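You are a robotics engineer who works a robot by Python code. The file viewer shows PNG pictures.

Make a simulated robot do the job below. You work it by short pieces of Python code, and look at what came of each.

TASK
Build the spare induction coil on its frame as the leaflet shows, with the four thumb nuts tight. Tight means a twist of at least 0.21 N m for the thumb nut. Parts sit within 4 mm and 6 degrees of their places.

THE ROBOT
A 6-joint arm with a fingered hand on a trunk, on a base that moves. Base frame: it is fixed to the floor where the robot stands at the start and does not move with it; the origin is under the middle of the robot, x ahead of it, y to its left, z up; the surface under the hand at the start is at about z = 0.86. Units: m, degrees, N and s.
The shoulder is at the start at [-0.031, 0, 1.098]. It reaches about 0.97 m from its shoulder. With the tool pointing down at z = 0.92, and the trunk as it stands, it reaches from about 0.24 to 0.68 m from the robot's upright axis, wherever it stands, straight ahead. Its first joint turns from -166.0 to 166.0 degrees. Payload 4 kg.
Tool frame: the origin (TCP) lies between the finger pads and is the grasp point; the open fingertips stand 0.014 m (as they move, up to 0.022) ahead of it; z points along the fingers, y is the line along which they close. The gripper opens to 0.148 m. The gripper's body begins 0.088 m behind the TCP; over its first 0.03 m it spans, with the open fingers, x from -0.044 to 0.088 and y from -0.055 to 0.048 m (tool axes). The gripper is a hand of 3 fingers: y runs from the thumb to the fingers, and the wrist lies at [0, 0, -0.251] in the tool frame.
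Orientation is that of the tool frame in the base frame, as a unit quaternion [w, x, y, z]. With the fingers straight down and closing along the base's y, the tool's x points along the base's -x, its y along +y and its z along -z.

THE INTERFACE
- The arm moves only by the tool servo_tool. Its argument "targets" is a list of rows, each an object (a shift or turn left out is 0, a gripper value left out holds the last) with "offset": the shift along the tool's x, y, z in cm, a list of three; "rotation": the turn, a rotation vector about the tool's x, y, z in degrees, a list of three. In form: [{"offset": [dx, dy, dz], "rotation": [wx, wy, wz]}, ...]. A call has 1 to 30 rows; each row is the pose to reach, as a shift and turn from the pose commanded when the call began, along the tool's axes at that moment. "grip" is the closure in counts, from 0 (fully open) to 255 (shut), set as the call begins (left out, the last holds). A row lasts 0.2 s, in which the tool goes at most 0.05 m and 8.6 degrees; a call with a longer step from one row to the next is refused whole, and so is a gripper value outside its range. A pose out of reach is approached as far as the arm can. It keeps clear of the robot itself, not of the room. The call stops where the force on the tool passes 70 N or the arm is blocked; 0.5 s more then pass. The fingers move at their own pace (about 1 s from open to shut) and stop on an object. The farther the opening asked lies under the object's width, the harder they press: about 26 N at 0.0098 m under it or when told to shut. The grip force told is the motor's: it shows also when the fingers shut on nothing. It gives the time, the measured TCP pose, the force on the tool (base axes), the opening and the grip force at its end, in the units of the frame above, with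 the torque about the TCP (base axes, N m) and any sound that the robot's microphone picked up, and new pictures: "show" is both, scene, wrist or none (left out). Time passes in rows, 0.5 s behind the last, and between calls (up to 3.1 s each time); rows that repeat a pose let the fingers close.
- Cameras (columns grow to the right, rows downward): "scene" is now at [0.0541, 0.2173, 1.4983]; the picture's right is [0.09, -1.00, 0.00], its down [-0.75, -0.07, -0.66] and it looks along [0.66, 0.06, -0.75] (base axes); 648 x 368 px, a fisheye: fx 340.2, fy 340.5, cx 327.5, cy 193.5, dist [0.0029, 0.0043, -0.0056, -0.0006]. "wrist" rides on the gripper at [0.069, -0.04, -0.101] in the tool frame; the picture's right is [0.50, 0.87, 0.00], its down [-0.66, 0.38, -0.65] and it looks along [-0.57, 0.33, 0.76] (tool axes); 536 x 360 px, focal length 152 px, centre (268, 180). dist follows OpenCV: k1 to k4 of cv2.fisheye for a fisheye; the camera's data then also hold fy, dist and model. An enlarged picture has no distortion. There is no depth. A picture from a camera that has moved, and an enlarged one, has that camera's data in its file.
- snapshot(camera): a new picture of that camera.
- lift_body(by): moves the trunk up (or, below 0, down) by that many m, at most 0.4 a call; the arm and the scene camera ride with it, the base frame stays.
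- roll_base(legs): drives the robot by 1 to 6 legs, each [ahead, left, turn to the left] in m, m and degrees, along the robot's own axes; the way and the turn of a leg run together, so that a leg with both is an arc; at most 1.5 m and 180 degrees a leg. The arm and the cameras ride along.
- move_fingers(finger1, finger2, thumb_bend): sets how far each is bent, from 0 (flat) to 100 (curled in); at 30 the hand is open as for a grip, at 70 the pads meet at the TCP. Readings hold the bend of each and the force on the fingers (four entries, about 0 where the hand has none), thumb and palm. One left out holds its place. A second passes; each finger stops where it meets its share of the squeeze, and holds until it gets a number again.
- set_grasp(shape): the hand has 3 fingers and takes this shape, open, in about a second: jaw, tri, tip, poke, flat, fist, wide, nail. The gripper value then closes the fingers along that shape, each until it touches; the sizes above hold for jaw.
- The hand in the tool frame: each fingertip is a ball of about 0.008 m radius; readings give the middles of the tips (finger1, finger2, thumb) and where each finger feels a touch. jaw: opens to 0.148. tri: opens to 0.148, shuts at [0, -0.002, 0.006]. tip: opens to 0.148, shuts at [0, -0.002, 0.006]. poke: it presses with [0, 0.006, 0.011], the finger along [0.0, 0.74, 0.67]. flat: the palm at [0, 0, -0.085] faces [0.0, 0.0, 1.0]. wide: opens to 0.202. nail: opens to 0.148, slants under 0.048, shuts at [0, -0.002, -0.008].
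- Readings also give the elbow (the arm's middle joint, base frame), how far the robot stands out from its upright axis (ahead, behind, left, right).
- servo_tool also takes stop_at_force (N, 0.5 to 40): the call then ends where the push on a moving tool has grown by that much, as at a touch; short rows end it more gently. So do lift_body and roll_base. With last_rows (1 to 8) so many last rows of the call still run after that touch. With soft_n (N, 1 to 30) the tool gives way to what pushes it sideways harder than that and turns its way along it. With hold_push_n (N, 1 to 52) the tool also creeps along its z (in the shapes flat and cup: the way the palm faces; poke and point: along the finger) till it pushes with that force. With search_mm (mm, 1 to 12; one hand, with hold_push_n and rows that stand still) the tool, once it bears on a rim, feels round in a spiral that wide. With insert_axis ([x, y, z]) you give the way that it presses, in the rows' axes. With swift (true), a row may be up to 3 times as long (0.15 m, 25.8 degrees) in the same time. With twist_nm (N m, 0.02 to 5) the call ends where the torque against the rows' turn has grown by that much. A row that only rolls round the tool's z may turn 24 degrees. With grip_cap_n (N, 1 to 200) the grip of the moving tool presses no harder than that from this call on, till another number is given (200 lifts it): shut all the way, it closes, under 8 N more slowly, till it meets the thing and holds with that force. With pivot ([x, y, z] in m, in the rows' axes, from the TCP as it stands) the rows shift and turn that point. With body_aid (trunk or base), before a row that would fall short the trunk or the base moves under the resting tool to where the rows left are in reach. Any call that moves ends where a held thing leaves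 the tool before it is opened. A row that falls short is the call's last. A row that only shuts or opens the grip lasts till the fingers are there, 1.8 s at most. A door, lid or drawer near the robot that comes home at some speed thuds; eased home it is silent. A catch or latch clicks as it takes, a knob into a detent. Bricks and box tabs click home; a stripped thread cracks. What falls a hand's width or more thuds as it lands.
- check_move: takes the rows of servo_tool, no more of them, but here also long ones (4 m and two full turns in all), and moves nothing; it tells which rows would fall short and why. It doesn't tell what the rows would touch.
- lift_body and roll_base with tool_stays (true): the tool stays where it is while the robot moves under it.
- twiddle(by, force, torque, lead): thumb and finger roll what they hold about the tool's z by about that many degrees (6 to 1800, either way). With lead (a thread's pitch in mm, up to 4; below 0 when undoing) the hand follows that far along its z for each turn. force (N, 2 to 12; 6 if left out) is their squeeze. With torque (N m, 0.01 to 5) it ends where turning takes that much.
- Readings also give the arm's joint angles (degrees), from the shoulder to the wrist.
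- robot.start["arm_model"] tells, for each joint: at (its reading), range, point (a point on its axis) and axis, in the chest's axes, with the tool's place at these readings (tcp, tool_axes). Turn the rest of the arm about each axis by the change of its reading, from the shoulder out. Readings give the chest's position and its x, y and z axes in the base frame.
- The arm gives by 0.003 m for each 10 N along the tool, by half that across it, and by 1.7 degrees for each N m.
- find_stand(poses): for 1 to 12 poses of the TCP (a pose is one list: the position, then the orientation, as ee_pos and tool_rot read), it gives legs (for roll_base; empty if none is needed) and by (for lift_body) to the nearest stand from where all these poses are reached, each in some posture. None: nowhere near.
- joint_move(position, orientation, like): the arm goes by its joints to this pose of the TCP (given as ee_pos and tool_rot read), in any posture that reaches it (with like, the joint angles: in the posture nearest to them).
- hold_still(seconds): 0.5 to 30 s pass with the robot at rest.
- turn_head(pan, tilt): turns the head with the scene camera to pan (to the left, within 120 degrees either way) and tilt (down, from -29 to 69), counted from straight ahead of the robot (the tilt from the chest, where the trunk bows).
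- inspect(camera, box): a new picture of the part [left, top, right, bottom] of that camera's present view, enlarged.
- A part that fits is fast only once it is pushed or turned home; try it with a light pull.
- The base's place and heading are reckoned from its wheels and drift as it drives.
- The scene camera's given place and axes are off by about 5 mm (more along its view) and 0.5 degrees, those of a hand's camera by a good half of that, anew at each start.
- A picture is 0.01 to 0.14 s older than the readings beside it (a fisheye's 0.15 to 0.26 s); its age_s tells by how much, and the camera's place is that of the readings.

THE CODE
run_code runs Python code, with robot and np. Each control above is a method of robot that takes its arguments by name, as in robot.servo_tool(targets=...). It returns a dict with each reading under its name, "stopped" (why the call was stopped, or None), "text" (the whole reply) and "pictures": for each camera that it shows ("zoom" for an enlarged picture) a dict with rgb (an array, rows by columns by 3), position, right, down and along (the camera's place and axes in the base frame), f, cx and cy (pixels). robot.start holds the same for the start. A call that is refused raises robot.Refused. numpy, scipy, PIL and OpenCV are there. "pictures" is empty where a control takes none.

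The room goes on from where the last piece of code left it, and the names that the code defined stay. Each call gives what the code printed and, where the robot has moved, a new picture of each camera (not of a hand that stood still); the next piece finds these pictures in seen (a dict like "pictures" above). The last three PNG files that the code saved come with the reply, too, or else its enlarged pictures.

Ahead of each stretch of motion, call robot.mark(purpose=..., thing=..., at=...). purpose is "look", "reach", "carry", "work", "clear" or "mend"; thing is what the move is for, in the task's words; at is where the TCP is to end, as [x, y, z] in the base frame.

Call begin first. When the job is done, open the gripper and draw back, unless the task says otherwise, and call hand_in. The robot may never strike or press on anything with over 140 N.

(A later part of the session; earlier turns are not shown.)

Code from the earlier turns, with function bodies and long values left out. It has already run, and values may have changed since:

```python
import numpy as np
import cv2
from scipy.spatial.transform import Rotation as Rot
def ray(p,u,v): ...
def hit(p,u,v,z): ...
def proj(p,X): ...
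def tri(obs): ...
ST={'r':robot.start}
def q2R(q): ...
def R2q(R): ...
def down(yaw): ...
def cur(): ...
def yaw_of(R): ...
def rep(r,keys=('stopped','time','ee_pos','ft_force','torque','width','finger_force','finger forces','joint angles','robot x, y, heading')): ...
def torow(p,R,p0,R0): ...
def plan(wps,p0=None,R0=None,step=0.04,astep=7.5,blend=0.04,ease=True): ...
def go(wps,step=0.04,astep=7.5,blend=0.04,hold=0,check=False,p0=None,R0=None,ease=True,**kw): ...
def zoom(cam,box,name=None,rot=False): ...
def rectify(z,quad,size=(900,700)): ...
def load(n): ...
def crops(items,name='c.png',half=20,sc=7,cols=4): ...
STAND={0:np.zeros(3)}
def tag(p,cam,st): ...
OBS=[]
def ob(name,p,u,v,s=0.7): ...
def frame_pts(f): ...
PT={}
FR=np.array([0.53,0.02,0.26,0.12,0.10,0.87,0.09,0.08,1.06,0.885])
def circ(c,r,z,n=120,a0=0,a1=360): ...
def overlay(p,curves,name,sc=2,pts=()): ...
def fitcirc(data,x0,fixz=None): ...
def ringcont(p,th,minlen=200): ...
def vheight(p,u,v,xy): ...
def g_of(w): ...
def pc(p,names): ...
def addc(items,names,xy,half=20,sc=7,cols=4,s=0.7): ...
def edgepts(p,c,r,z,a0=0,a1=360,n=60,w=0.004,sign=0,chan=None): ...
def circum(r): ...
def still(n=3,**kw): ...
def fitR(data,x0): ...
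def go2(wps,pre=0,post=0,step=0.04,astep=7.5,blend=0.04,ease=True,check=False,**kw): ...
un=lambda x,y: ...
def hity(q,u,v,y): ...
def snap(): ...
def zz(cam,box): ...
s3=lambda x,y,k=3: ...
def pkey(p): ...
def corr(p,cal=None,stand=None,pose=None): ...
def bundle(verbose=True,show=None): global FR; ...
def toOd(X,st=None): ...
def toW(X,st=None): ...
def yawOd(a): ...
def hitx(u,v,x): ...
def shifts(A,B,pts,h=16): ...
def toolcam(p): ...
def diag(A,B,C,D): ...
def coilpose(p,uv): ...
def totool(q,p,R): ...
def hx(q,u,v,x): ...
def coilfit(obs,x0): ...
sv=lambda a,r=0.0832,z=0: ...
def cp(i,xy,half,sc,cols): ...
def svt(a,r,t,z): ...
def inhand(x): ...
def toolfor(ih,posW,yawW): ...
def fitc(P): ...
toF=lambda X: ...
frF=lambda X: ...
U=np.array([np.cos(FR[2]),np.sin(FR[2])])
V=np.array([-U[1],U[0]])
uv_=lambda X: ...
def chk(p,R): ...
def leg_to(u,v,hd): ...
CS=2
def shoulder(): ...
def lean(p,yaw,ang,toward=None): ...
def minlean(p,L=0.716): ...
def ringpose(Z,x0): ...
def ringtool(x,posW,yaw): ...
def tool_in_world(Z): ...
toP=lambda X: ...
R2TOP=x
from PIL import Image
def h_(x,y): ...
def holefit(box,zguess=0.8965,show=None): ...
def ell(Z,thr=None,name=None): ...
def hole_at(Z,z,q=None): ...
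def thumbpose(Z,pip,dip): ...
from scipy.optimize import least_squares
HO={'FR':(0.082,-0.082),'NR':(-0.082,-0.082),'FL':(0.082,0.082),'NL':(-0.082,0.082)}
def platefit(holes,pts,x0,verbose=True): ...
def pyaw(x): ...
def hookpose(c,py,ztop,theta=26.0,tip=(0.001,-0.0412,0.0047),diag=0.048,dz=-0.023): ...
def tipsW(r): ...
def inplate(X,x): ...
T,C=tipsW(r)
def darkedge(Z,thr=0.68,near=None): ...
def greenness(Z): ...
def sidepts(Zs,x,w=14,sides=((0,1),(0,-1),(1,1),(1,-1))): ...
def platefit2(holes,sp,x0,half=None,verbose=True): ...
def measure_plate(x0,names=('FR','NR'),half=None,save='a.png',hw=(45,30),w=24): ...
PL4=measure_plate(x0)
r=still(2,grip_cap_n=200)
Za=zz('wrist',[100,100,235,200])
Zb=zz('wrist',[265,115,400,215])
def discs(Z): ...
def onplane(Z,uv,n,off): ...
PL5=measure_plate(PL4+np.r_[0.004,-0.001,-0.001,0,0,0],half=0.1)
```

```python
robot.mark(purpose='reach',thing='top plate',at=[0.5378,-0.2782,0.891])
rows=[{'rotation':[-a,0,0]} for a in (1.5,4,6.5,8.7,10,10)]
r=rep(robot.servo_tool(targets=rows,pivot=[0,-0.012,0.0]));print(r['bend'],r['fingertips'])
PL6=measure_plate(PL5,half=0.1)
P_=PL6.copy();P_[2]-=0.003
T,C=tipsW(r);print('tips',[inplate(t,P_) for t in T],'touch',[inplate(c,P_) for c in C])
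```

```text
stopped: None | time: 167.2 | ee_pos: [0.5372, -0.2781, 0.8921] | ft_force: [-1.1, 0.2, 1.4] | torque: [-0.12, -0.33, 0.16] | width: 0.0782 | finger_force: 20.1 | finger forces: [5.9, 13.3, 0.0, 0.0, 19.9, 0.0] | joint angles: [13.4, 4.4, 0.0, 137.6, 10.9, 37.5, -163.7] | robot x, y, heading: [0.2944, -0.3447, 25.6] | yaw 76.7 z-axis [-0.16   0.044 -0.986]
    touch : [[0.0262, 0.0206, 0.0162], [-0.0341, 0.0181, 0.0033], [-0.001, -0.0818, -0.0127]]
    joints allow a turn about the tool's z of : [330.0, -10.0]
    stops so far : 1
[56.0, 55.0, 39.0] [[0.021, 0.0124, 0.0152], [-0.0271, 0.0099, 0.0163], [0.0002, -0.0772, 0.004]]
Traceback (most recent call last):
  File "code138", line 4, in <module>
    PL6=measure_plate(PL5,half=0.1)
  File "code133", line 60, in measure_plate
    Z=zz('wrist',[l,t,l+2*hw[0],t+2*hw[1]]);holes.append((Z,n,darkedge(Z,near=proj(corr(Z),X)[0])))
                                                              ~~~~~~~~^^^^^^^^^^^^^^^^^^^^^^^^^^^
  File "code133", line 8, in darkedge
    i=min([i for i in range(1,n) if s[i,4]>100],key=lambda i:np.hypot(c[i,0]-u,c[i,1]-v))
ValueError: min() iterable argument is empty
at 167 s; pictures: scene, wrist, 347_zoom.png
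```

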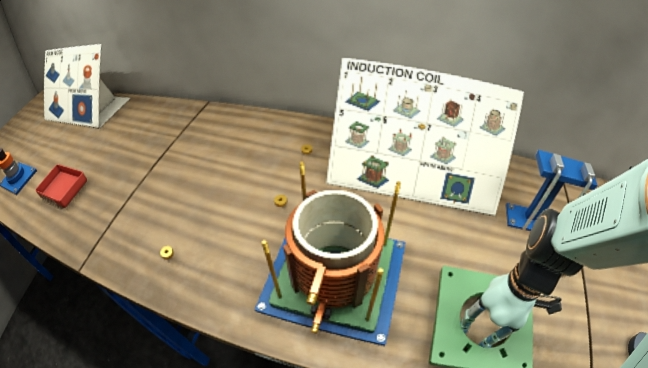

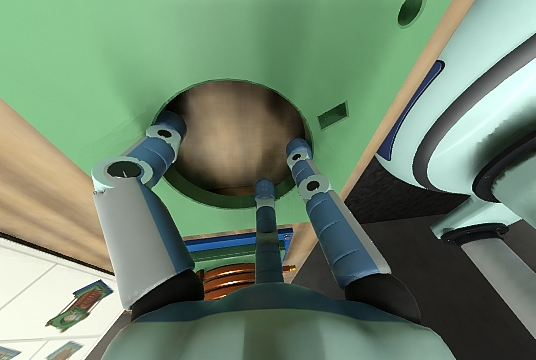

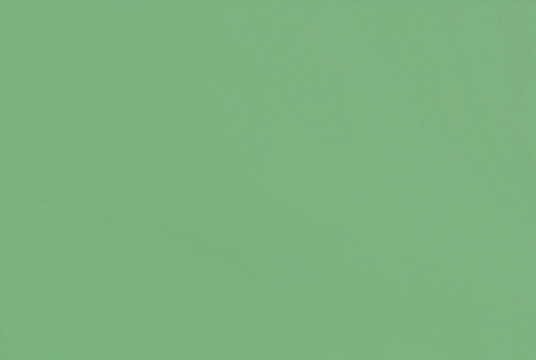

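```python
PL6=measure_plate(PL5,names=('NR',),half=0.1)
P_=PL6.copy();P_[2]-=0.003
T,C=tipsW(ST['r']);print('tips',[inplate(t,P_) for t in T],'touch',[inplate(c,P_) for c in C])
Image.fromarray(zz('scene',[415,260,560,368])['rgb']).resize((1296,736),Image.LANCZOS).save('b.png')
```

```text
plate c [ 0.5641 -0.2767  0.8973] yaw 15.71 normal(u,v) deg [-0.06 -0.21] half 0.1000 med 0.035 n [11, 30, 64, 0]
  in tool [ -1.8 -26.9  -9.8] tilt in tool [-0.15  9.43]  corners z [0.8971, 0.8969, 0.8977, 0.8975]
tips [array([-48.6,   0.8, -15.3]), array([-23.4,  41.8, -16.6]), array([ 40.5, -24.5, -18.9])] touch [array([-58.3,   0.2, -14.9]), array([-25.2,  50.8,  -2.4]), array([ 47.5, -27. ,  -3.2])]
at 167 s; pictures: a.png, b.png
```

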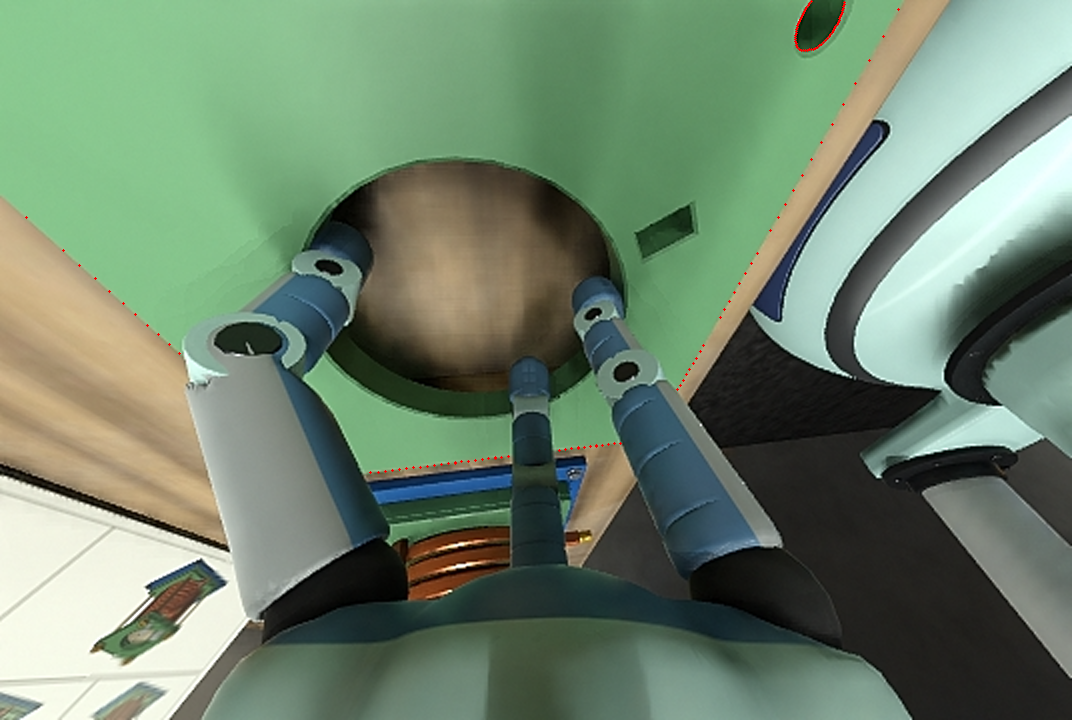

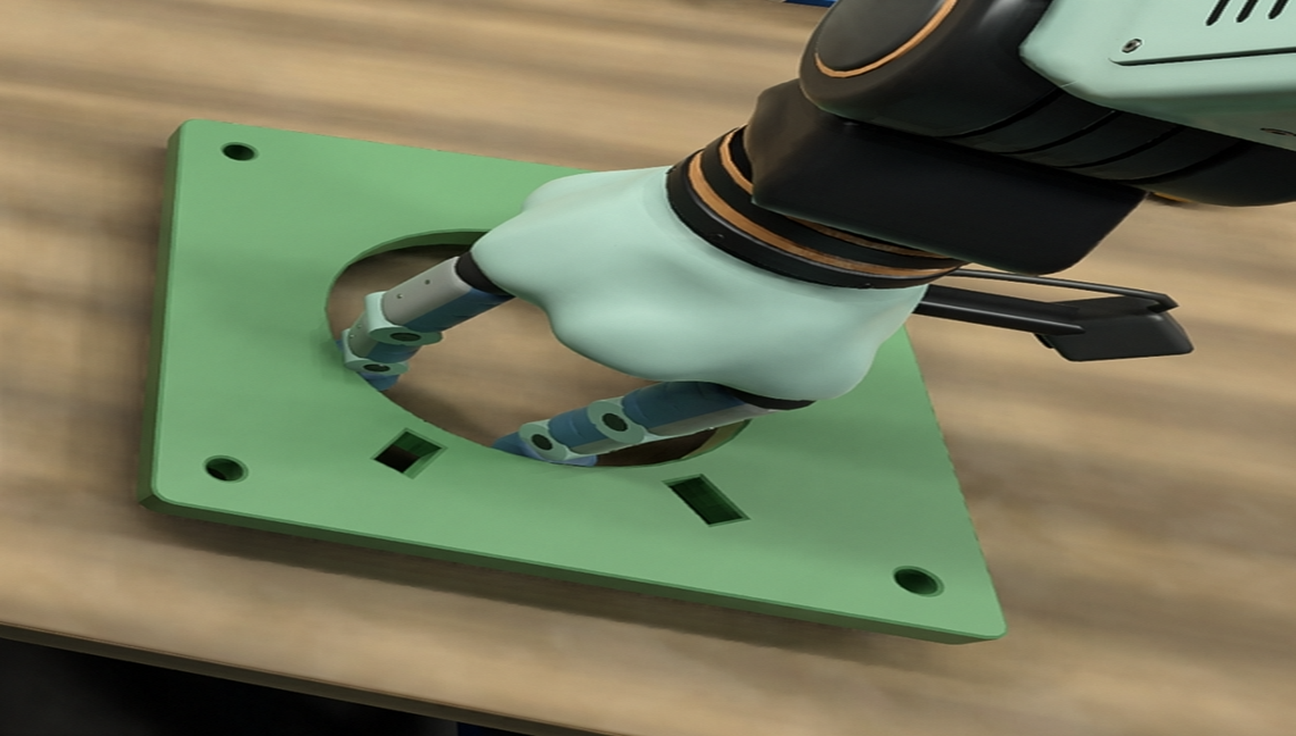

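```python
r=rep(robot.move_fingers(finger1=0,finger2=0));print(r['bend'],r['fingertips'])
```

```text
stopped: None | time: 168.4 | ee_pos: [0.5376, -0.2778, 0.8923] | ft_force: [1.3, 0.6, 1.8] | torque: [-0.09, -0.3, -0.03] | width: 0.0781 | finger_force: 20.3 | finger forces: [10.1, 11.1, 0.1, 0.1, 19.2, 0.0] | joint angles: [13.3, 4.3, 0.0, 137.6, 10.8, 37.4, -163.1] | robot x, y, heading: [0.2945, -0.3447, 25.6] | yaw 76.4 z-axis [-0.157  0.041 -0.987]
    mean force : [-1.65, 1.21, 1.79]
    touch : [[0.0282, 0.019, 0.0161], [-0.0296, 0.0183, 0.0167], [-0.0002, -0.0822, -0.0119]]
    stops so far : 1
[55.0, 55.0, 38.0] [[0.023, 0.0123, 0.0169], [-0.0256, 0.0099, 0.0171], [0.0002, -0.0772, 0.004]]
at 168 s; pictures: scene, wrist
```

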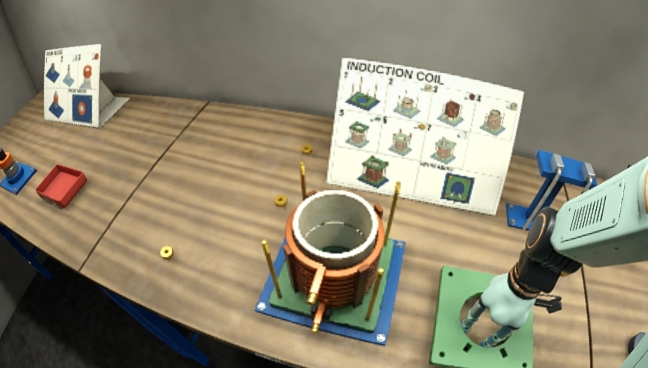

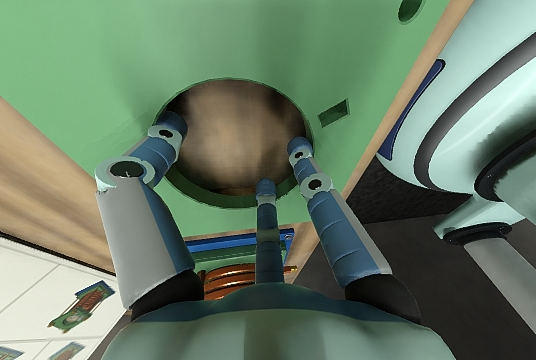

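```python
PL7=measure_plate(PL6,names=('NR',),half=0.1,save=None)
robot.mark(purpose='carry',thing='top plate',at=[0.492,0.032,1.06])
p,R=cur()
r=go2([(p+[0,0,0.013],R)],post=1,step=0.004);print(r['bend'],r['fingertips'])
PL8=measure_plate(PL7+np.r_[0,0,0.009,0,0,0],names=('NR',),half=0.1,save=None)
r=rep(robot.hold_still(seconds=0.8));print(r['bend'],r['fingertips'])
PL9=measure_plate(PL8,names=('NR',),half=0.1)
```

```text
plate c [ 0.5645 -0.2787  0.8974] yaw 16.00 normal(u,v) deg [-0.16 -0.33] half 0.1000 med 0.028 n [12, 29, 66, 0]
  in tool [  0.4 -27.5  -9.7] tilt in tool [0.17 9.27]  corners z [0.8972, 0.8967, 0.8981, 0.8977]
stopped: None | time: 170.1 | ee_pos: [0.5365, -0.2785, 0.9045] | ft_force: [-0.8, 0.0, -10.1] | torque: [0.08, 0.24, 0.0] | width: 0.0781 | finger_force: 21.1 | finger forces: [10.8, 11.7, 0.1, 0.0, 20.2, 0.1] | joint angles: [13.6, 3.0, 0.0, 136.5, 10.5, 40.8, -163.0] | robot x, y, heading: [0.2944, -0.3447, 25.6] | yaw 76.7 z-axis [-0.174  0.043 -0.984]
    touch : [[0.0291, 0.0215, 0.017], [-0.0289, 0.0197, 0.0168], [-0.0003, -0.0809, -0.0111]]
    joints allow a turn about the tool's z of : [330.0, -10.0]
    stops so far : 1
[55.0, 55.0, 38.0] [[0.024, 0.0131, 0.0171], [-0.0253, 0.0111, 0.0173], [-0.0003, -0.0758, 0.0048]]
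plate c [ 0.5635 -0.2762  0.9087] yaw 17.23 normal(u,v) deg [ 0.91 -1.09] half 0.1000 med 0.039 n [12, 18, 65, 0]
  in tool [ -2.7 -26.9  -9.2] tilt in tool [0.41 8.94]  corners z [0.9059, 0.9084, 0.9091, 0.9116]
stopped: None | time: 170.9 | ee_pos: [0.5365, -0.2785, 0.9044] | ft_force: [0.6, -0.8, -10.1] | torque: [0.06, 0.22, 0.0] | width: 0.0781 | finger_force: 21.8 | finger forces: [10.9, 11.6, 0.1, 0.0, 20.3, 0.0] | joint angles: [13.6, 3.0, 0.0, 136.4, 10.4, 40.8, -162.9] | robot x, y, heading: [0.2944, -0.3447, 25.6] | yaw 76.7 z-axis [-0.175  0.042 -0.984]
    mean force : [0.13, 0.09, -9.5]
    touch : [[0.0292, 0.0212, 0.0174], [-0.0287, 0.0189, 0.0169], [-0.0009, -0.081, -0.0105]]
    stops so far : 1
[55.0, 55.0, 38.0] [[0.024, 0.0131, 0.0171], [-0.0253, 0.0111, 0.0173], [-0.0003, -0.0758, 0.0048]]
plate c [ 0.5636 -0.2762  0.9086] yaw 17.24 normal(u,v) deg [ 0.95 -1.08] half 0.1000 med 0.054 n [12, 16, 65, 0]
  in tool [ -2.7 -27.   -9.2] tilt in tool [0.47 8.98]  corners z [0.9057, 0.9084, 0.9089, 0.9115]
at 171 s; pictures: scene, wrist, a.png
```

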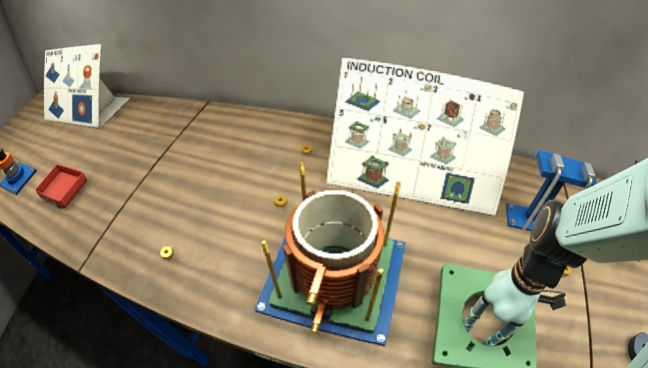

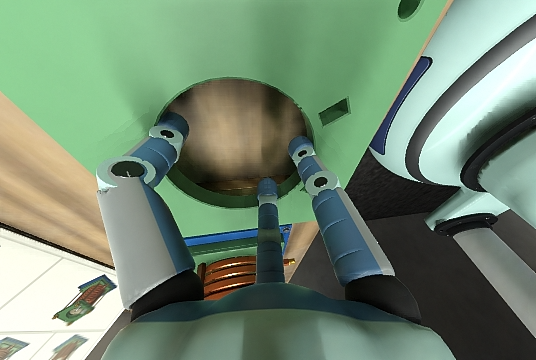

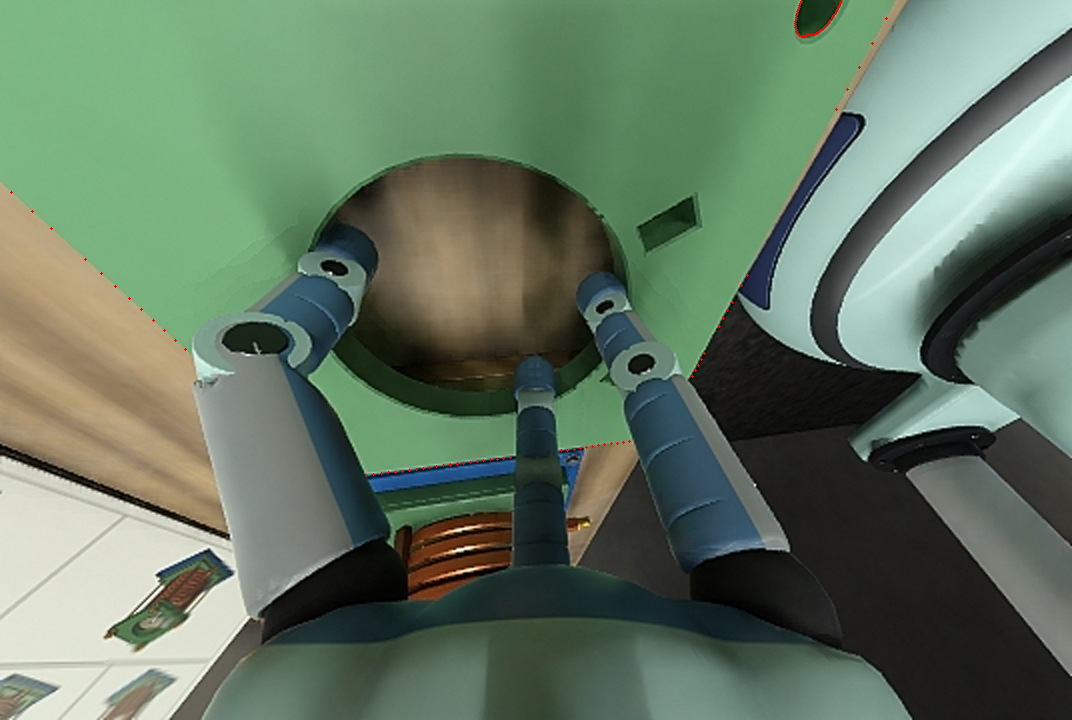

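```python
BI=Rot.from_rotvec(np.radians(np.r_[(-0.13*U+-0.22*V),0]) if False else [0,0,0])
def nrot(du,dv):
    n=np.r_[np.radians(du)*U[:2]+np.radians(dv)*V[:2],1];n/=np.linalg.norm(n);return Rot.from_rotvec(np.cross([0,0,1],n))
RB=nrot(-0.12,-0.22)     # what a level plate reads as
def target_tool(x,ctr,yawdeg):
    """tool pose (odometry) that puts the held plate, now at x, level at ctr"""
    p,R=cur();Rz=Rot.from_euler('z',STAND[CS][2])
    Rt=RB*Rot.from_euler('z',yawdeg,degrees=True);D=Rz.inv()*Rt*Rot.from_rotvec(x[3:6]).inv()*Rz
    return toOd(ctr)+D.apply(p-toOd(x[:3])),D*R
FY=np.degrees(FR[2])
pA,RA=target_tool(PL9,np.r_[FR[:2],1.108],FY)
p,R=cur();print(pA,yaw_of(RA))
w1=p+0.03*np.r_[U[:2],0]+0.045*np.r_[V[:2],0];w1[2]=pA[2]+0.014
w0=p+[0,0,0.05]
w2=pA+[0,0,0.012]-0.02*np.r_[V[:2],0]
wps=[(w0,R),(w1,RA),(w2,RA),(pA,RA)]
r=go2(wps,step=0.022,blend=0.04,check=True)
pl=plan(wps,step=0.022,blend=0.04)
for P_,R_ in pl[::2]:
    c=toW(P_+(toOd(PL9[:3])-p));print(np.round(uv_(c),3),round(c[2],3),end=' | ')
```

```text
[0.4915 0.0252 1.1031] 75.15621176367826
23 every row is in reach
fingertips at the last pose, as now bent (base frame): [[0.47, 0.006, 1.088], [0.484, 0.053, 1.087], [0.563, 0.006, 1.087]]
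[ 0.469 -0.418  0.92 ] 0.92 | [ 0.471 -0.414  0.962] 0.962 | [ 0.477 -0.405  1.004] 1.004 | [ 0.484 -0.394  1.044] 1.044 | [ 0.492 -0.382  1.085] 1.085 | [ 0.498 -0.356  1.117] 1.117 | [ 0.5   -0.313  1.121] 1.121 | [ 0.502 -0.271  1.12 ] 1.121 | [ 0.503 -0.228  1.12 ] 1.12 | [ 0.504 -0.185  1.12 ] 1.12 | [ 0.505 -0.142  1.117] 1.117 | [ 0.506 -0.113  1.107] 1.107 |
at 171 s; pictures: scene, wrist
```

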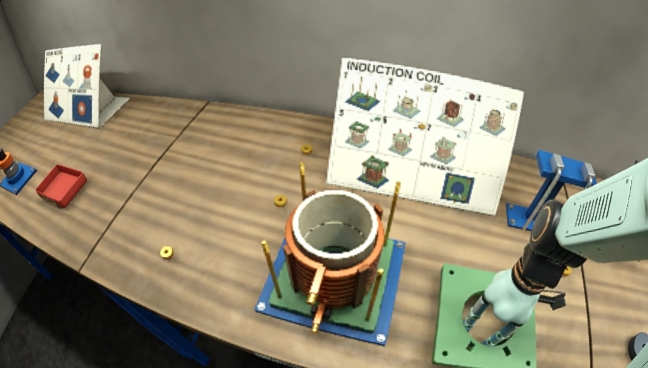

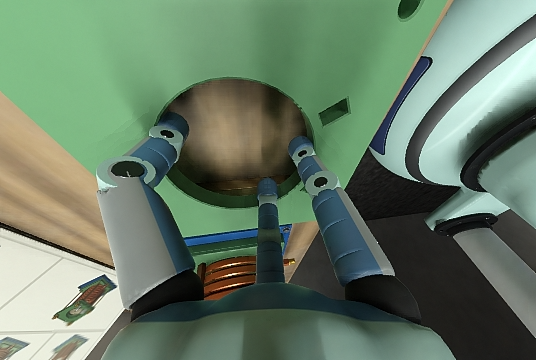

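```python
robot.mark(purpose='carry',thing='top plate',at=[float(pA[0]),float(pA[1]),1.055])
r=go2(wps,step=0.022,blend=0.04);print(r['bend'],r['fingertips'])
x0=np.r_[FR[:2],1.108,(RB*Rot.from_euler('z',FY,degrees=True)).as_rotvec()]
PLa=measure_plate(x0,names=('NR',),half=0.1)
Sj,Wj=snap()
Zm=zz('scene',[230,130,430,290]);Image.fromarray(Zm['rgb']).resize((1296,736),Image.LANCZOS).save('b.png')
```

```text
stopped: None | time: 175.9 | ee_pos: [0.491, 0.0251, 1.1023] | ft_force: [-0.1, -0.4, -7.7] | torque: [-0.1, -0.14, -0.09] | width: 0.078 | finger_force: 20.1 | finger forces: [12.1, 10.6, 0.0, 0.0, 16.9, 0.1] | joint angles: [-32.9, 5.0, 0.0, 95.2, 2.7, 74.3, -107.3] | robot x, y, heading: [0.2944, -0.3448, 25.6] | yaw 75.0 z-axis [-0.141  0.03  -0.99 ]
    touch : [[0.0299, 0.022, 0.011], [-0.0296, 0.0221, 0.0171], [-0.0046, -0.0817, 0.0016]]
    joints allow a turn about the tool's z of : [280.0, -60.0]
    stops so far : 1
[55.0, 55.0, 39.0] [[0.0245, 0.0143, 0.0175], [-0.0252, 0.0137, 0.0169], [0.0001, -0.0736, 0.0037]]
plate c [0.5147 0.0267 1.103 ] yaw 16.05 normal(u,v) deg [ 3.26 -2.34] half 0.1000 med 0.025 n [11, 26, 72, 0]
  in tool [ -2.4 -25.6  -4.4] tilt in tool [0.79 4.28]  corners z [1.0949, 1.1042, 1.1017, 1.111]
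at 176 s; pictures: scene, wrist, a.png, b.png
```

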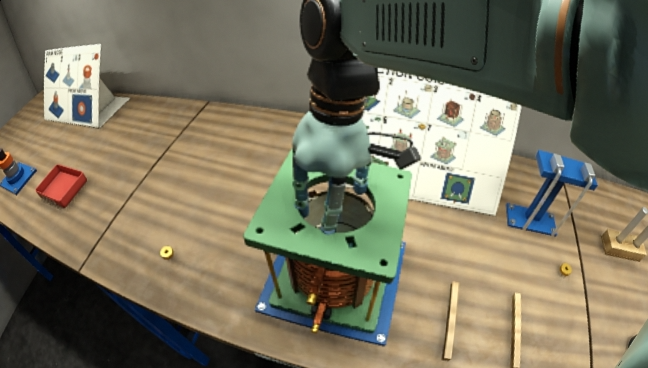

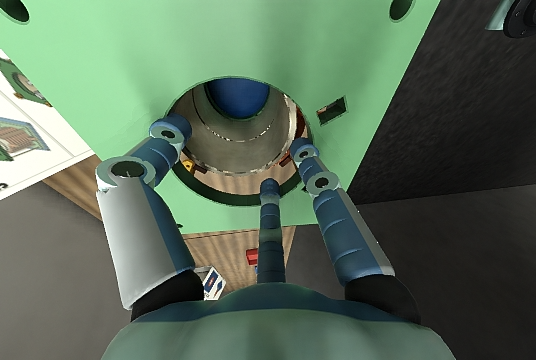

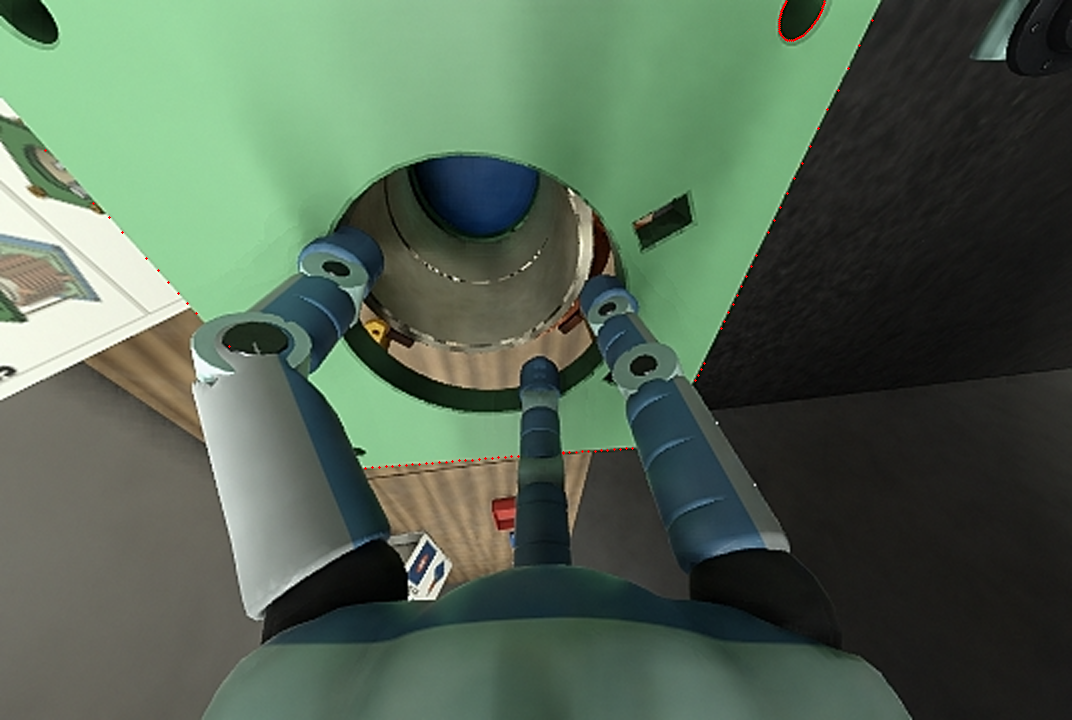

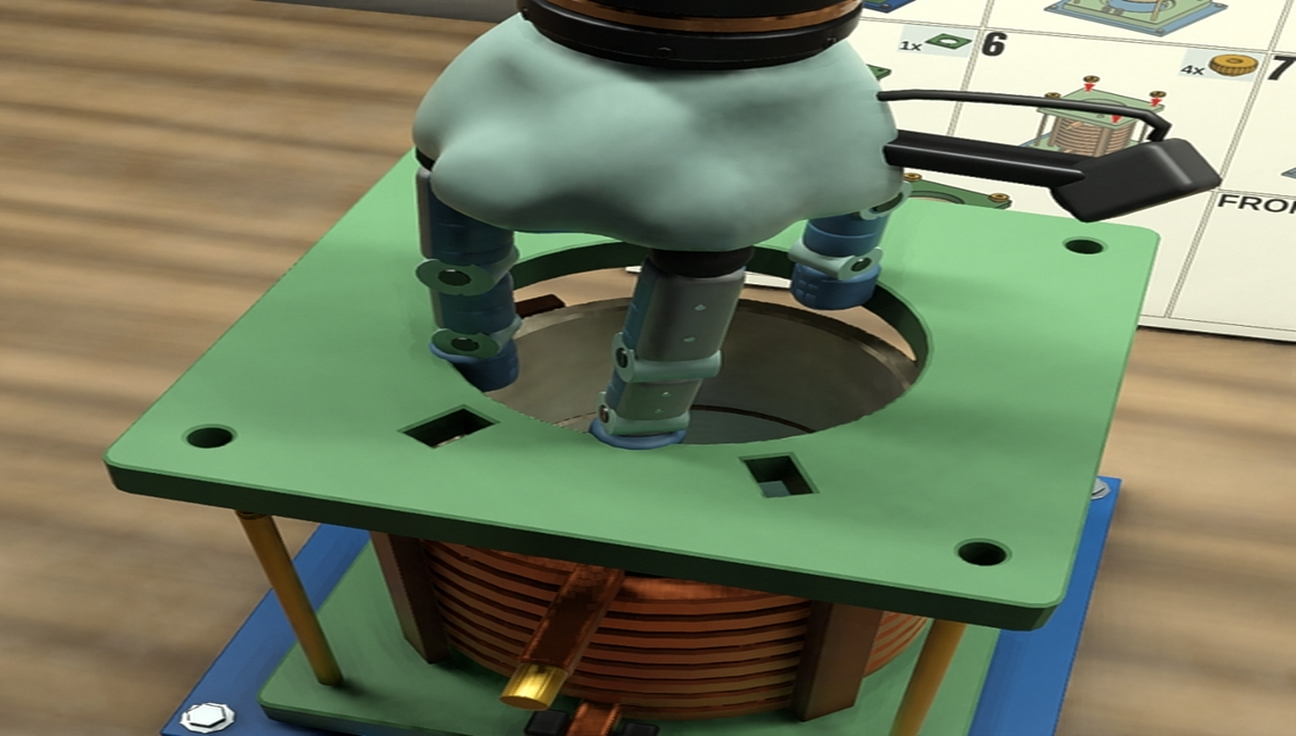

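```python
q=corr(Sj)
Rp=Rot.from_rotvec(PLa[3:6])
def zat(cam,pic,X,hw=(27,15)):
    u,v=proj(corr(pic),X)[0];W0,H0=(648,368) if cam=='scene' else (536,360)
    l=int(np.clip(u-hw[0],0,W0-2*hw[0]));t=int(np.clip(v-hw[1],0,H0-2*hw[1]));return zz(cam,[l,t,l+2*hw[0],t+2*hw[1]])
HZ={n:zat('scene',Sj,Rp.apply(np.r_[HO[n],0])+PLa[:3],(54,31)) for n in ('NL','NR','FR')}
LZ={n:zat('scene',Sj,PT[n],(54,31)) for n in ('bNL','bNR','bFR','n1','n4')}
items=[(HZ[n],*proj(corr(HZ[n]),Rp.apply(np.r_[HO[n],0])+PLa[:3])[0]) for n in HZ]+[pc(LZ[n],[n])[0] for n in LZ]
crops(items,'c.png',half=50,sc=3,cols=4)
Zn=zz('wrist',[150,65,330,210]);
overlay(Zn,[circ(R2TOP,0.0575,1.046,240),circ(R2TOP,0.0655,1.046,240),circ(FR[:2],0.05,0.8933,240)],'a.png',2)
print(R2TOP)
```

```text
[0.519  0.0285 1.0461]
at 176 s; pictures: c.png, a.png
```

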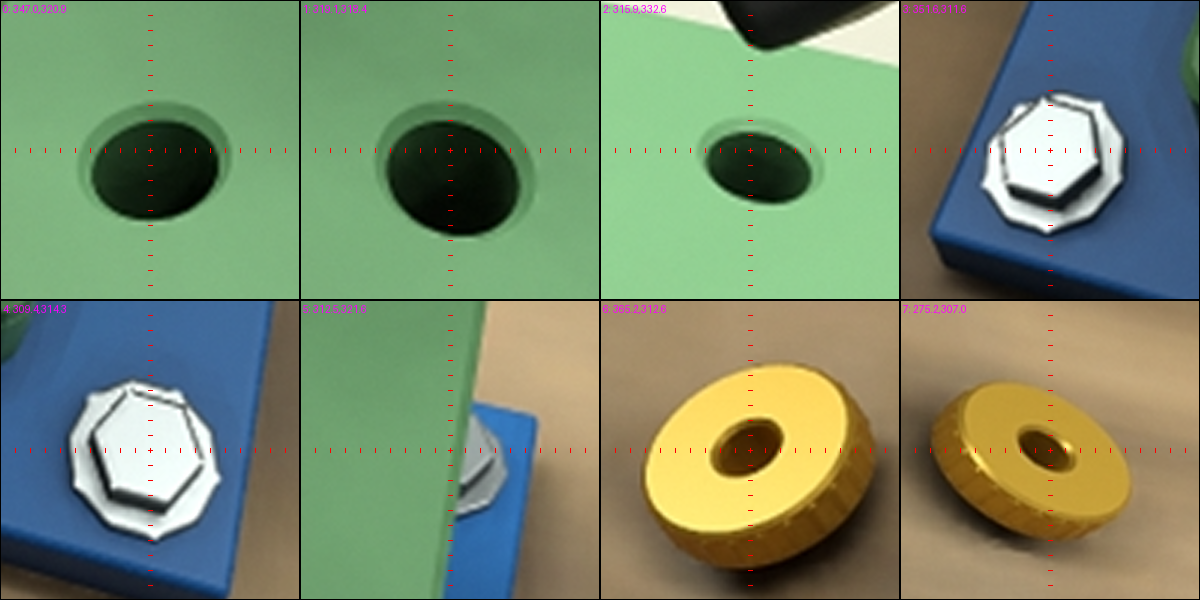

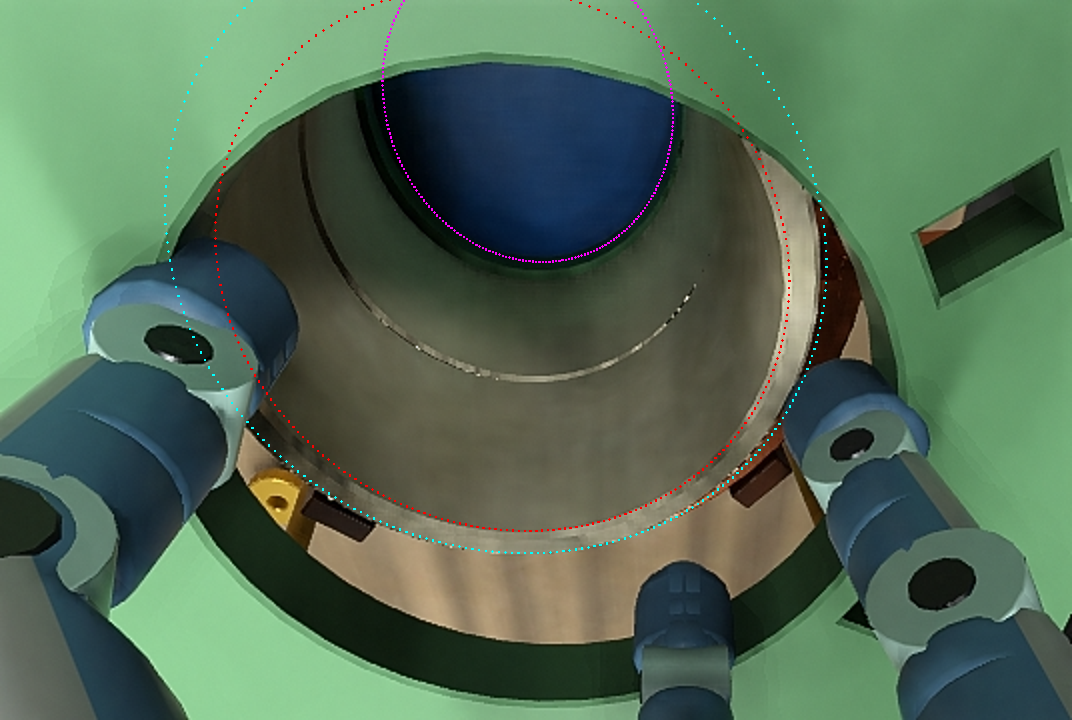

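```python
lm=['bNL','bNR','n1','n4'];its=[pc(LZ[n],[n])[0] for n in lm]
for n,it,d in zip(lm,its,[(0,-3),(-3,-4),(-3,-3),(-3,-2)]): ob(n,it[0],it[1]+d[0]/3,it[2]+d[1]/3,0.6)
bundle(show=[])
hs=[(HZ[n],n,darkedge(HZ[n],thr=0.55,near=it[1:])) for n,it in zip(HZ,items)]
def fit_scene(hs,xw,wz=None):
    pre=[(corr(Z),n,np.array([ray(corr(Z),u,v) for u,v in e[::2]])) for Z,n,e in hs]
    Rw=Rot.from_rotvec(xw[3:6])
    def res(x):
        R=Rot.from_rotvec(x[3:6]);out=[]
        for q,n,D in pre:
            o=R.inv().apply(q['position']-x[:3]);d=R.inv().apply(D);P=o+d*((-0.001-o[2])/d[:,2])[:,None]
            out.append((np.linalg.norm(P[:,:2]-HO[n],axis=1)-x[6])/0.0001/np.sqrt(len(D)/2))
        dr=(R*Rw.inv()).as_rotvec();out.append(np.degrees(dr)/np.array([.15,.15,.2]))
        out.append((x[:3]-xw[:3])/np.array([.001,.001,.002]))
        if wz: out.append([((R.apply(np.r_[HO[wz[0]],0])+x[:3])[2]-wz[1])/0.0006])
        return np.concatenate(out)
    r=least_squares(res,np.r_[xw[:6],0.0047]);x=r.x;R=Rot.from_rotvec(x[3:6]);nz=R.apply([0,0,1])
    print('c',x[:3].round(4),'yaw %.2f'%pyaw(x),'tilt',np.degrees([nz[:2]@U[:2],nz[:2]@V[:2]]).round(2),'r %.4f'%x[6],'cost',round(r.cost,1))
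    for n in HO:
        X=R.apply(np.r_[HO[n],-0.016])+x[:3];d=X-PT['t'+n];print('  ',n,'underside minus rod top (u,v,z) mm',np.round([d[:2]@U[:2]*1e3,d[:2]@V[:2]*1e3,d[2]*1e3],1))
    return x[:6]
PLs=fit_scene(hs,PLa);PLs2=fit_scene(hs,PLa,('FR',1.0923))
```

```text
cal {'scene': (array([ 0.07, -0.51, -0.13]), array([ 3.4,  4. , -1.6])), 'wrist': (array([ 0.04,  0.14, -0.04]), array([-2. ,  0.5, -1.5]))}
frame [0.5174 0.0266 0.2737 0.1038 0.114  0.8775 0.082  0.0819 1.0764 0.8933] 15.68
stands {0: (array([0., 0.]), np.float64(0.0)), 1: (array([-0.0002, -0.0028]), np.float64(0.15)), 2: (array([-0.0019,  0.0042]), np.float64(0.19))}
rms 0.48 [(25, 'tNL', array([-2.8,  1.1])), (81, 'n2', array([1. , 2.7]))]
c [0.514  0.0254 1.1027] yaw 15.86 tilt [ 3.06 -2.38] r 0.0046 cost 7.1
   FR underside minus rod top (u,v,z) mm [-4.5  0.7  2.6]
   NR underside minus rod top (u,v,z) mm [-4.3  0.2 11.3]
   FL underside minus rod top (u,v,z) mm [-4.6  0.7  9.4]
   NL underside minus rod top (u,v,z) mm [-4.4  0.2 18.2]
c [0.5142 0.0255 1.1025] yaw 15.86 tilt [ 3.03 -2.41] r 0.0046 cost 15.9
   FR underside minus rod top (u,v,z) mm [-4.2  0.7  2.3]
   NR underside minus rod top (u,v,z) mm [-4.1  0.2 10.9]
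   FL underside minus rod top (u,v,z) mm [-4.4  0.8  9.2]
   NL underside minus rod top (u,v,z) mm [-4.2  0.3 17.9]
at 176 s; pictures: none, as the robot has not moved
```

```python
xm=PLs.copy();xm[:3]=0.6*PLs[:3]+0.4*PLa[:3]
def rel_rows(pT,RT,fr):
    p,R=cur();dp=R.inv().apply(pT-p)*100;dr=np.degrees((R.inv()*RT).as_rotvec())
    return [{'offset':[float(a) for a in dp*f],'rotation':[float(a) for a in dr*f]} for f in fr]
pB,RBt=target_tool(xm,np.r_[FR[:2],1.1015],FY)
RBt=RBt
rows=rel_rows(pB,RBt,[0.2,0.55,0.85,1,1]);print(rows[-1])
r=rep(robot.servo_tool(targets=rows));print(r['bend'],r['fingertips'])
x0=np.r_[FR[:2],1.1015,(RB*Rot.from_euler('z',FY,degrees=True)).as_rotvec()]
PLb=measure_plate(x0,names=('NR','FR'),half=0.1)
Sk,Wk=snap()
def scene_holes(S_,x,names=('NL','NR','FR')):
    R=Rot.from_rotvec(x[3:6]);hs=[];ims=[]
    for n in names:
        X=R.apply(np.r_[HO[n],0])+x[:3];Z=zat('scene',S_,X,(54,31));uv=proj(corr(Z),X)[0]
        e=darkedge(Z,thr=0.55,near=uv);hs.append((Z,n,e));im=np.array(Z['rgb']).copy();im[e[:,1].astype(int),e[:,0].astype(int)]=(255,0,0);ims.append(cv2.getRectSubPix(im,(120,120),tuple(map(float,uv))))
    Image.fromarray(cv2.resize(np.hstack(ims),None,fx=3,fy=3)).save('b.png');return hs
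def register(S_,ref=LZ,names=('bNL','bNR','n1','n4')):
    """carry the landmark marks over from earlier enlargements by template matching"""
    for n in names:
        o=[o for o in OBS if o[0]==n and o[1] is ref[n]][-1];a=np.array(ref[n]['rgb']);Z=zat('scene',S_,PT[n],(54,31));b=np.array(Z['rgb'])
        u,v=int(round(o[2])),int(round(o[3]));t=a[v-32:v+33,u-32:u+33];m=cv2.matchTemplate(b,t,cv2.TM_CCOEFF_NORMED);_,mx,_,l=cv2.minMaxLoc(m)
        f=lambda a,b,c:0.5*(a-c)/(a-2*b+c)
        du=f(*m[l[1],l[0]-1:l[0]+2]);dv=f(*m[l[1]-1:l[1]+2,l[0]])
        uv=(l[0]+du+32+o[2]-u,l[1]+dv+32+o[3]-v)
        if mx>0.9: ob(n,Z,*uv,0.6)
        print(n,round(mx,2),(np.array(uv)-proj(corr(Z),PT[n])[0]).round(1),end='; ')
    bundle(verbose=False);print()
register(Sk)
PLs=fit_scene(scene_holes(Sk,PLb),PLb)
```

```text
{'offset': [-0.1474308496468199, -0.33239265748609825, 0.25910727727208493], 'rotation': [3.839156782012329, 0.2367054593207209, 0.18349493936710154]}
stopped: None | time: 177.1 | ee_pos: [0.4953, 0.0279, 1.0987] | ft_force: [-0.5, 0.0, -10.1] | torque: [0.08, 0.23, 0.06] | width: 0.078 | finger_force: 19.1 | finger forces: [10.6, 10.0, 0.0, 0.0, 16.5, 0.1] | joint angles: [-34.5, 5.0, 0.0, 95.8, -0.9, 73.0, -104.9] | robot x, y, heading: [0.2944, -0.3447, 25.6] | yaw 75.3 z-axis [-0.087  0.011 -0.996]
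    touch : [[0.0305, 0.0221, 0.0102], [-0.0291, 0.022, 0.0174], [-0.0038, -0.0805, 0.0017]]
    joints allow a turn about the tool's z of : [270.0, -60.0]
    stops so far : 1
[55.0, 54.0, 39.0] [[0.0245, 0.0143, 0.0175], [-0.0252, 0.0137, 0.0169], [0.0001, -0.0736, 0.0037]]
plate c [0.5182 0.0268 1.1008] yaw 16.11 normal(u,v) deg [ 0.17 -0.95] half 0.1000 med 0.065 n [14, 26, 72, 0]
  in tool [  0.5 -25.6  -4.3] tilt in tool [1.38 4.36]  corners z [1.0992, 1.0996, 1.1019, 1.1024]
bNL 0.99 [-0.6 -0.8]; bNR 0.99 [-1.3 -1.1]; n1 1.0 [-0.4 -0.3]; n4 1.0 [-0.7 -0.3]; 
c [0.5169 0.0271 1.0992] yaw 16.14 tilt [ 0.06 -0.76] r 0.0046 cost 6.1
   FR underside minus rod top (u,v,z) mm [0.4 1.4 5.6]
   NR underside minus rod top (u,v,z) mm [0.3 0.1 5.7]
   FL underside minus rod top (u,v,z) mm [-0.9  1.6  7.8]
   NL underside minus rod top (u,v,z) mm [-1.   0.2  7.9]
at 177 s; pictures: scene, wrist, a.png, b.png
```

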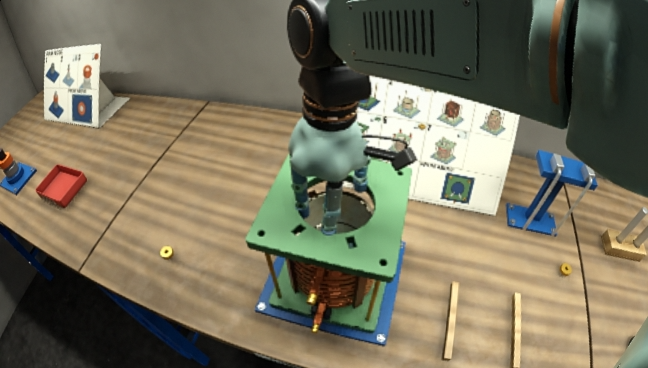

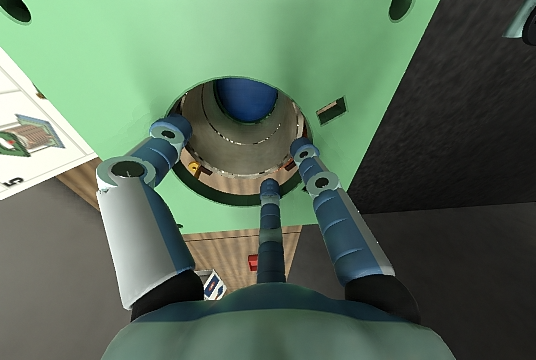

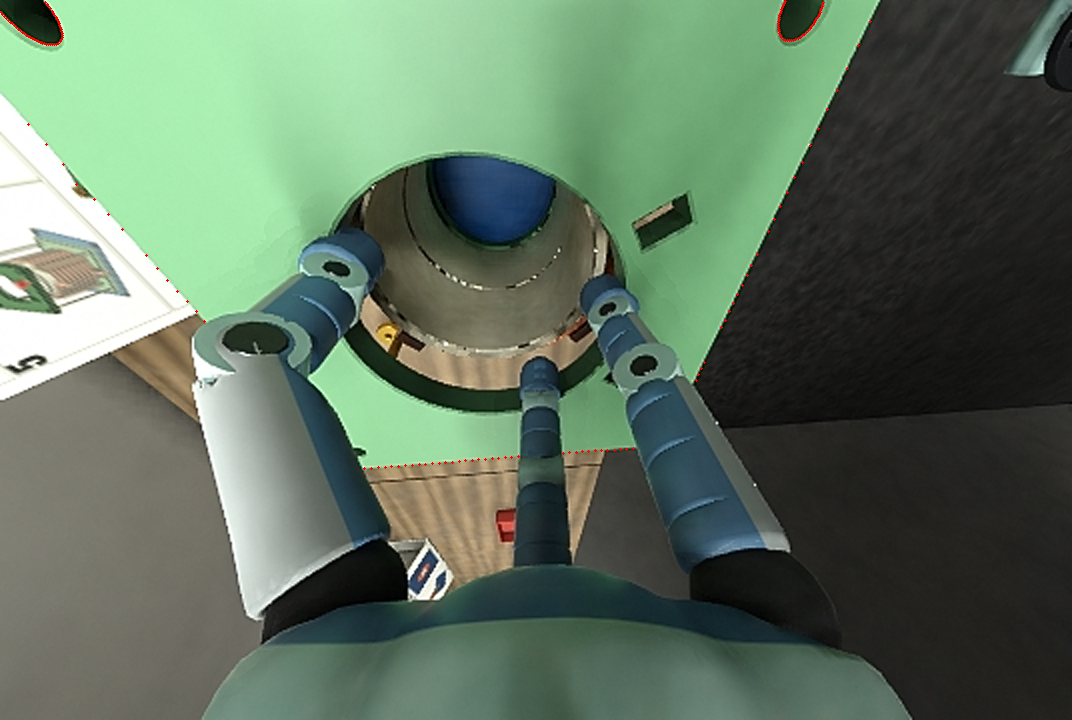

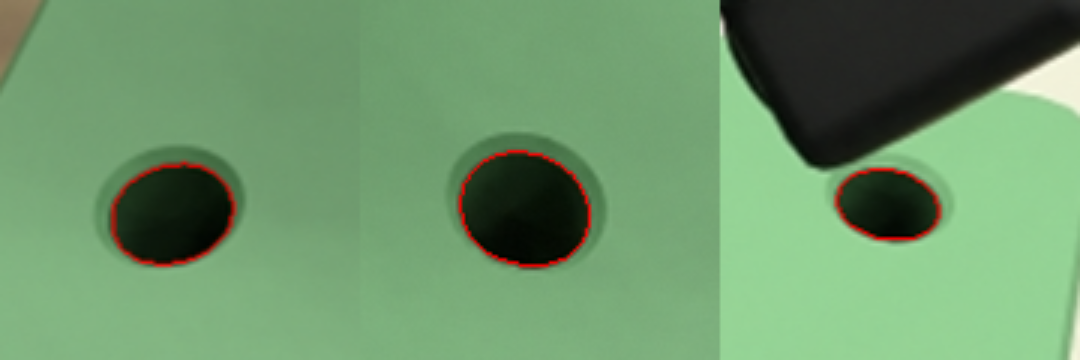

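```python
xm=PLs.copy();xm[:3]=0.6*PLs[:3]+0.4*PLb[:3]
pB,RBt=target_tool(xm,np.r_[FR[:2],xm[2]],FY)
p,R=cur()
rows=rel_rows(pB-[0,0,0.001],RBt,[1])
for dz in np.arange(0.005,0.0471,0.0042): rows+=rel_rows(pB-[0,0,dz],RBt,[1])
print(rows[0],len(rows))
r=rep(robot.servo_tool(targets=rows,stop_at_force=7));print(r['bend'],r['fingertips'])
x0=np.r_[FR[:2],xm[2]+r['ee_pos'][2]-p[2],(RB*Rot.from_euler('z',FY,degrees=True)).as_rotvec()];print(x0)
Sl,Wl=snap()
Zm=zz('scene',[230,140,430,300]);Image.fromarray(Zm['rgb']).resize((1296,736),Image.LANCZOS).save('b.png')
```

```text
{'offset': [0.020470491319495916, -0.014625713095245687, 0.11840194131996315], 'rotation': [0.41816838673425005, 0.3397489740401223, 0.4910713968860548]} 12
stopped: stopped in row 11: the force on the tool changed by as much as was asked; the commanded pose now lies on the row's line, as far along as the tool got | time: 179.9 | ee_pos: [0.494, 0.0269, 1.0643] | ft_force: [0.1, 0.8, -8.1] | torque: [0.04, 0.22, 0.11] | width: 0.0777 | finger_force: 19.3 | finger forces: [11.5, 9.8, 0.0, 0.0, 16.8, 0.0] | joint angles: [-34.2, 6.4, 0.0, 99.9, -1.3, 67.5, -104.5] | robot x, y, heading: [0.2944, -0.3447, 25.6] | yaw 74.7 z-axis [-0.083  0.01  -0.997]
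    touch : [[0.0284, 0.0221, 0.0115], [-0.0289, 0.0219, 0.0166], [-0.0045, -0.0811, 0.0022]]
    joints allow a turn about the tool's z of : [270.0, -60.0]
    stops so far : 1
    stopped in row 11 : the force on the tool changed by as much as was asked; the commanded pose now lies on the row's line, as far along as the tool got
[55.0, 54.0, 39.0] [[0.0245, 0.0143, 0.0175], [-0.0252, 0.0137, 0.0169], [0.0001, -0.0736, 0.0037]]
[ 0.5174  0.0266  1.0654  0.0041 -0.0016  0.2737]
at 180 s; pictures: scene, wrist, b.png
```

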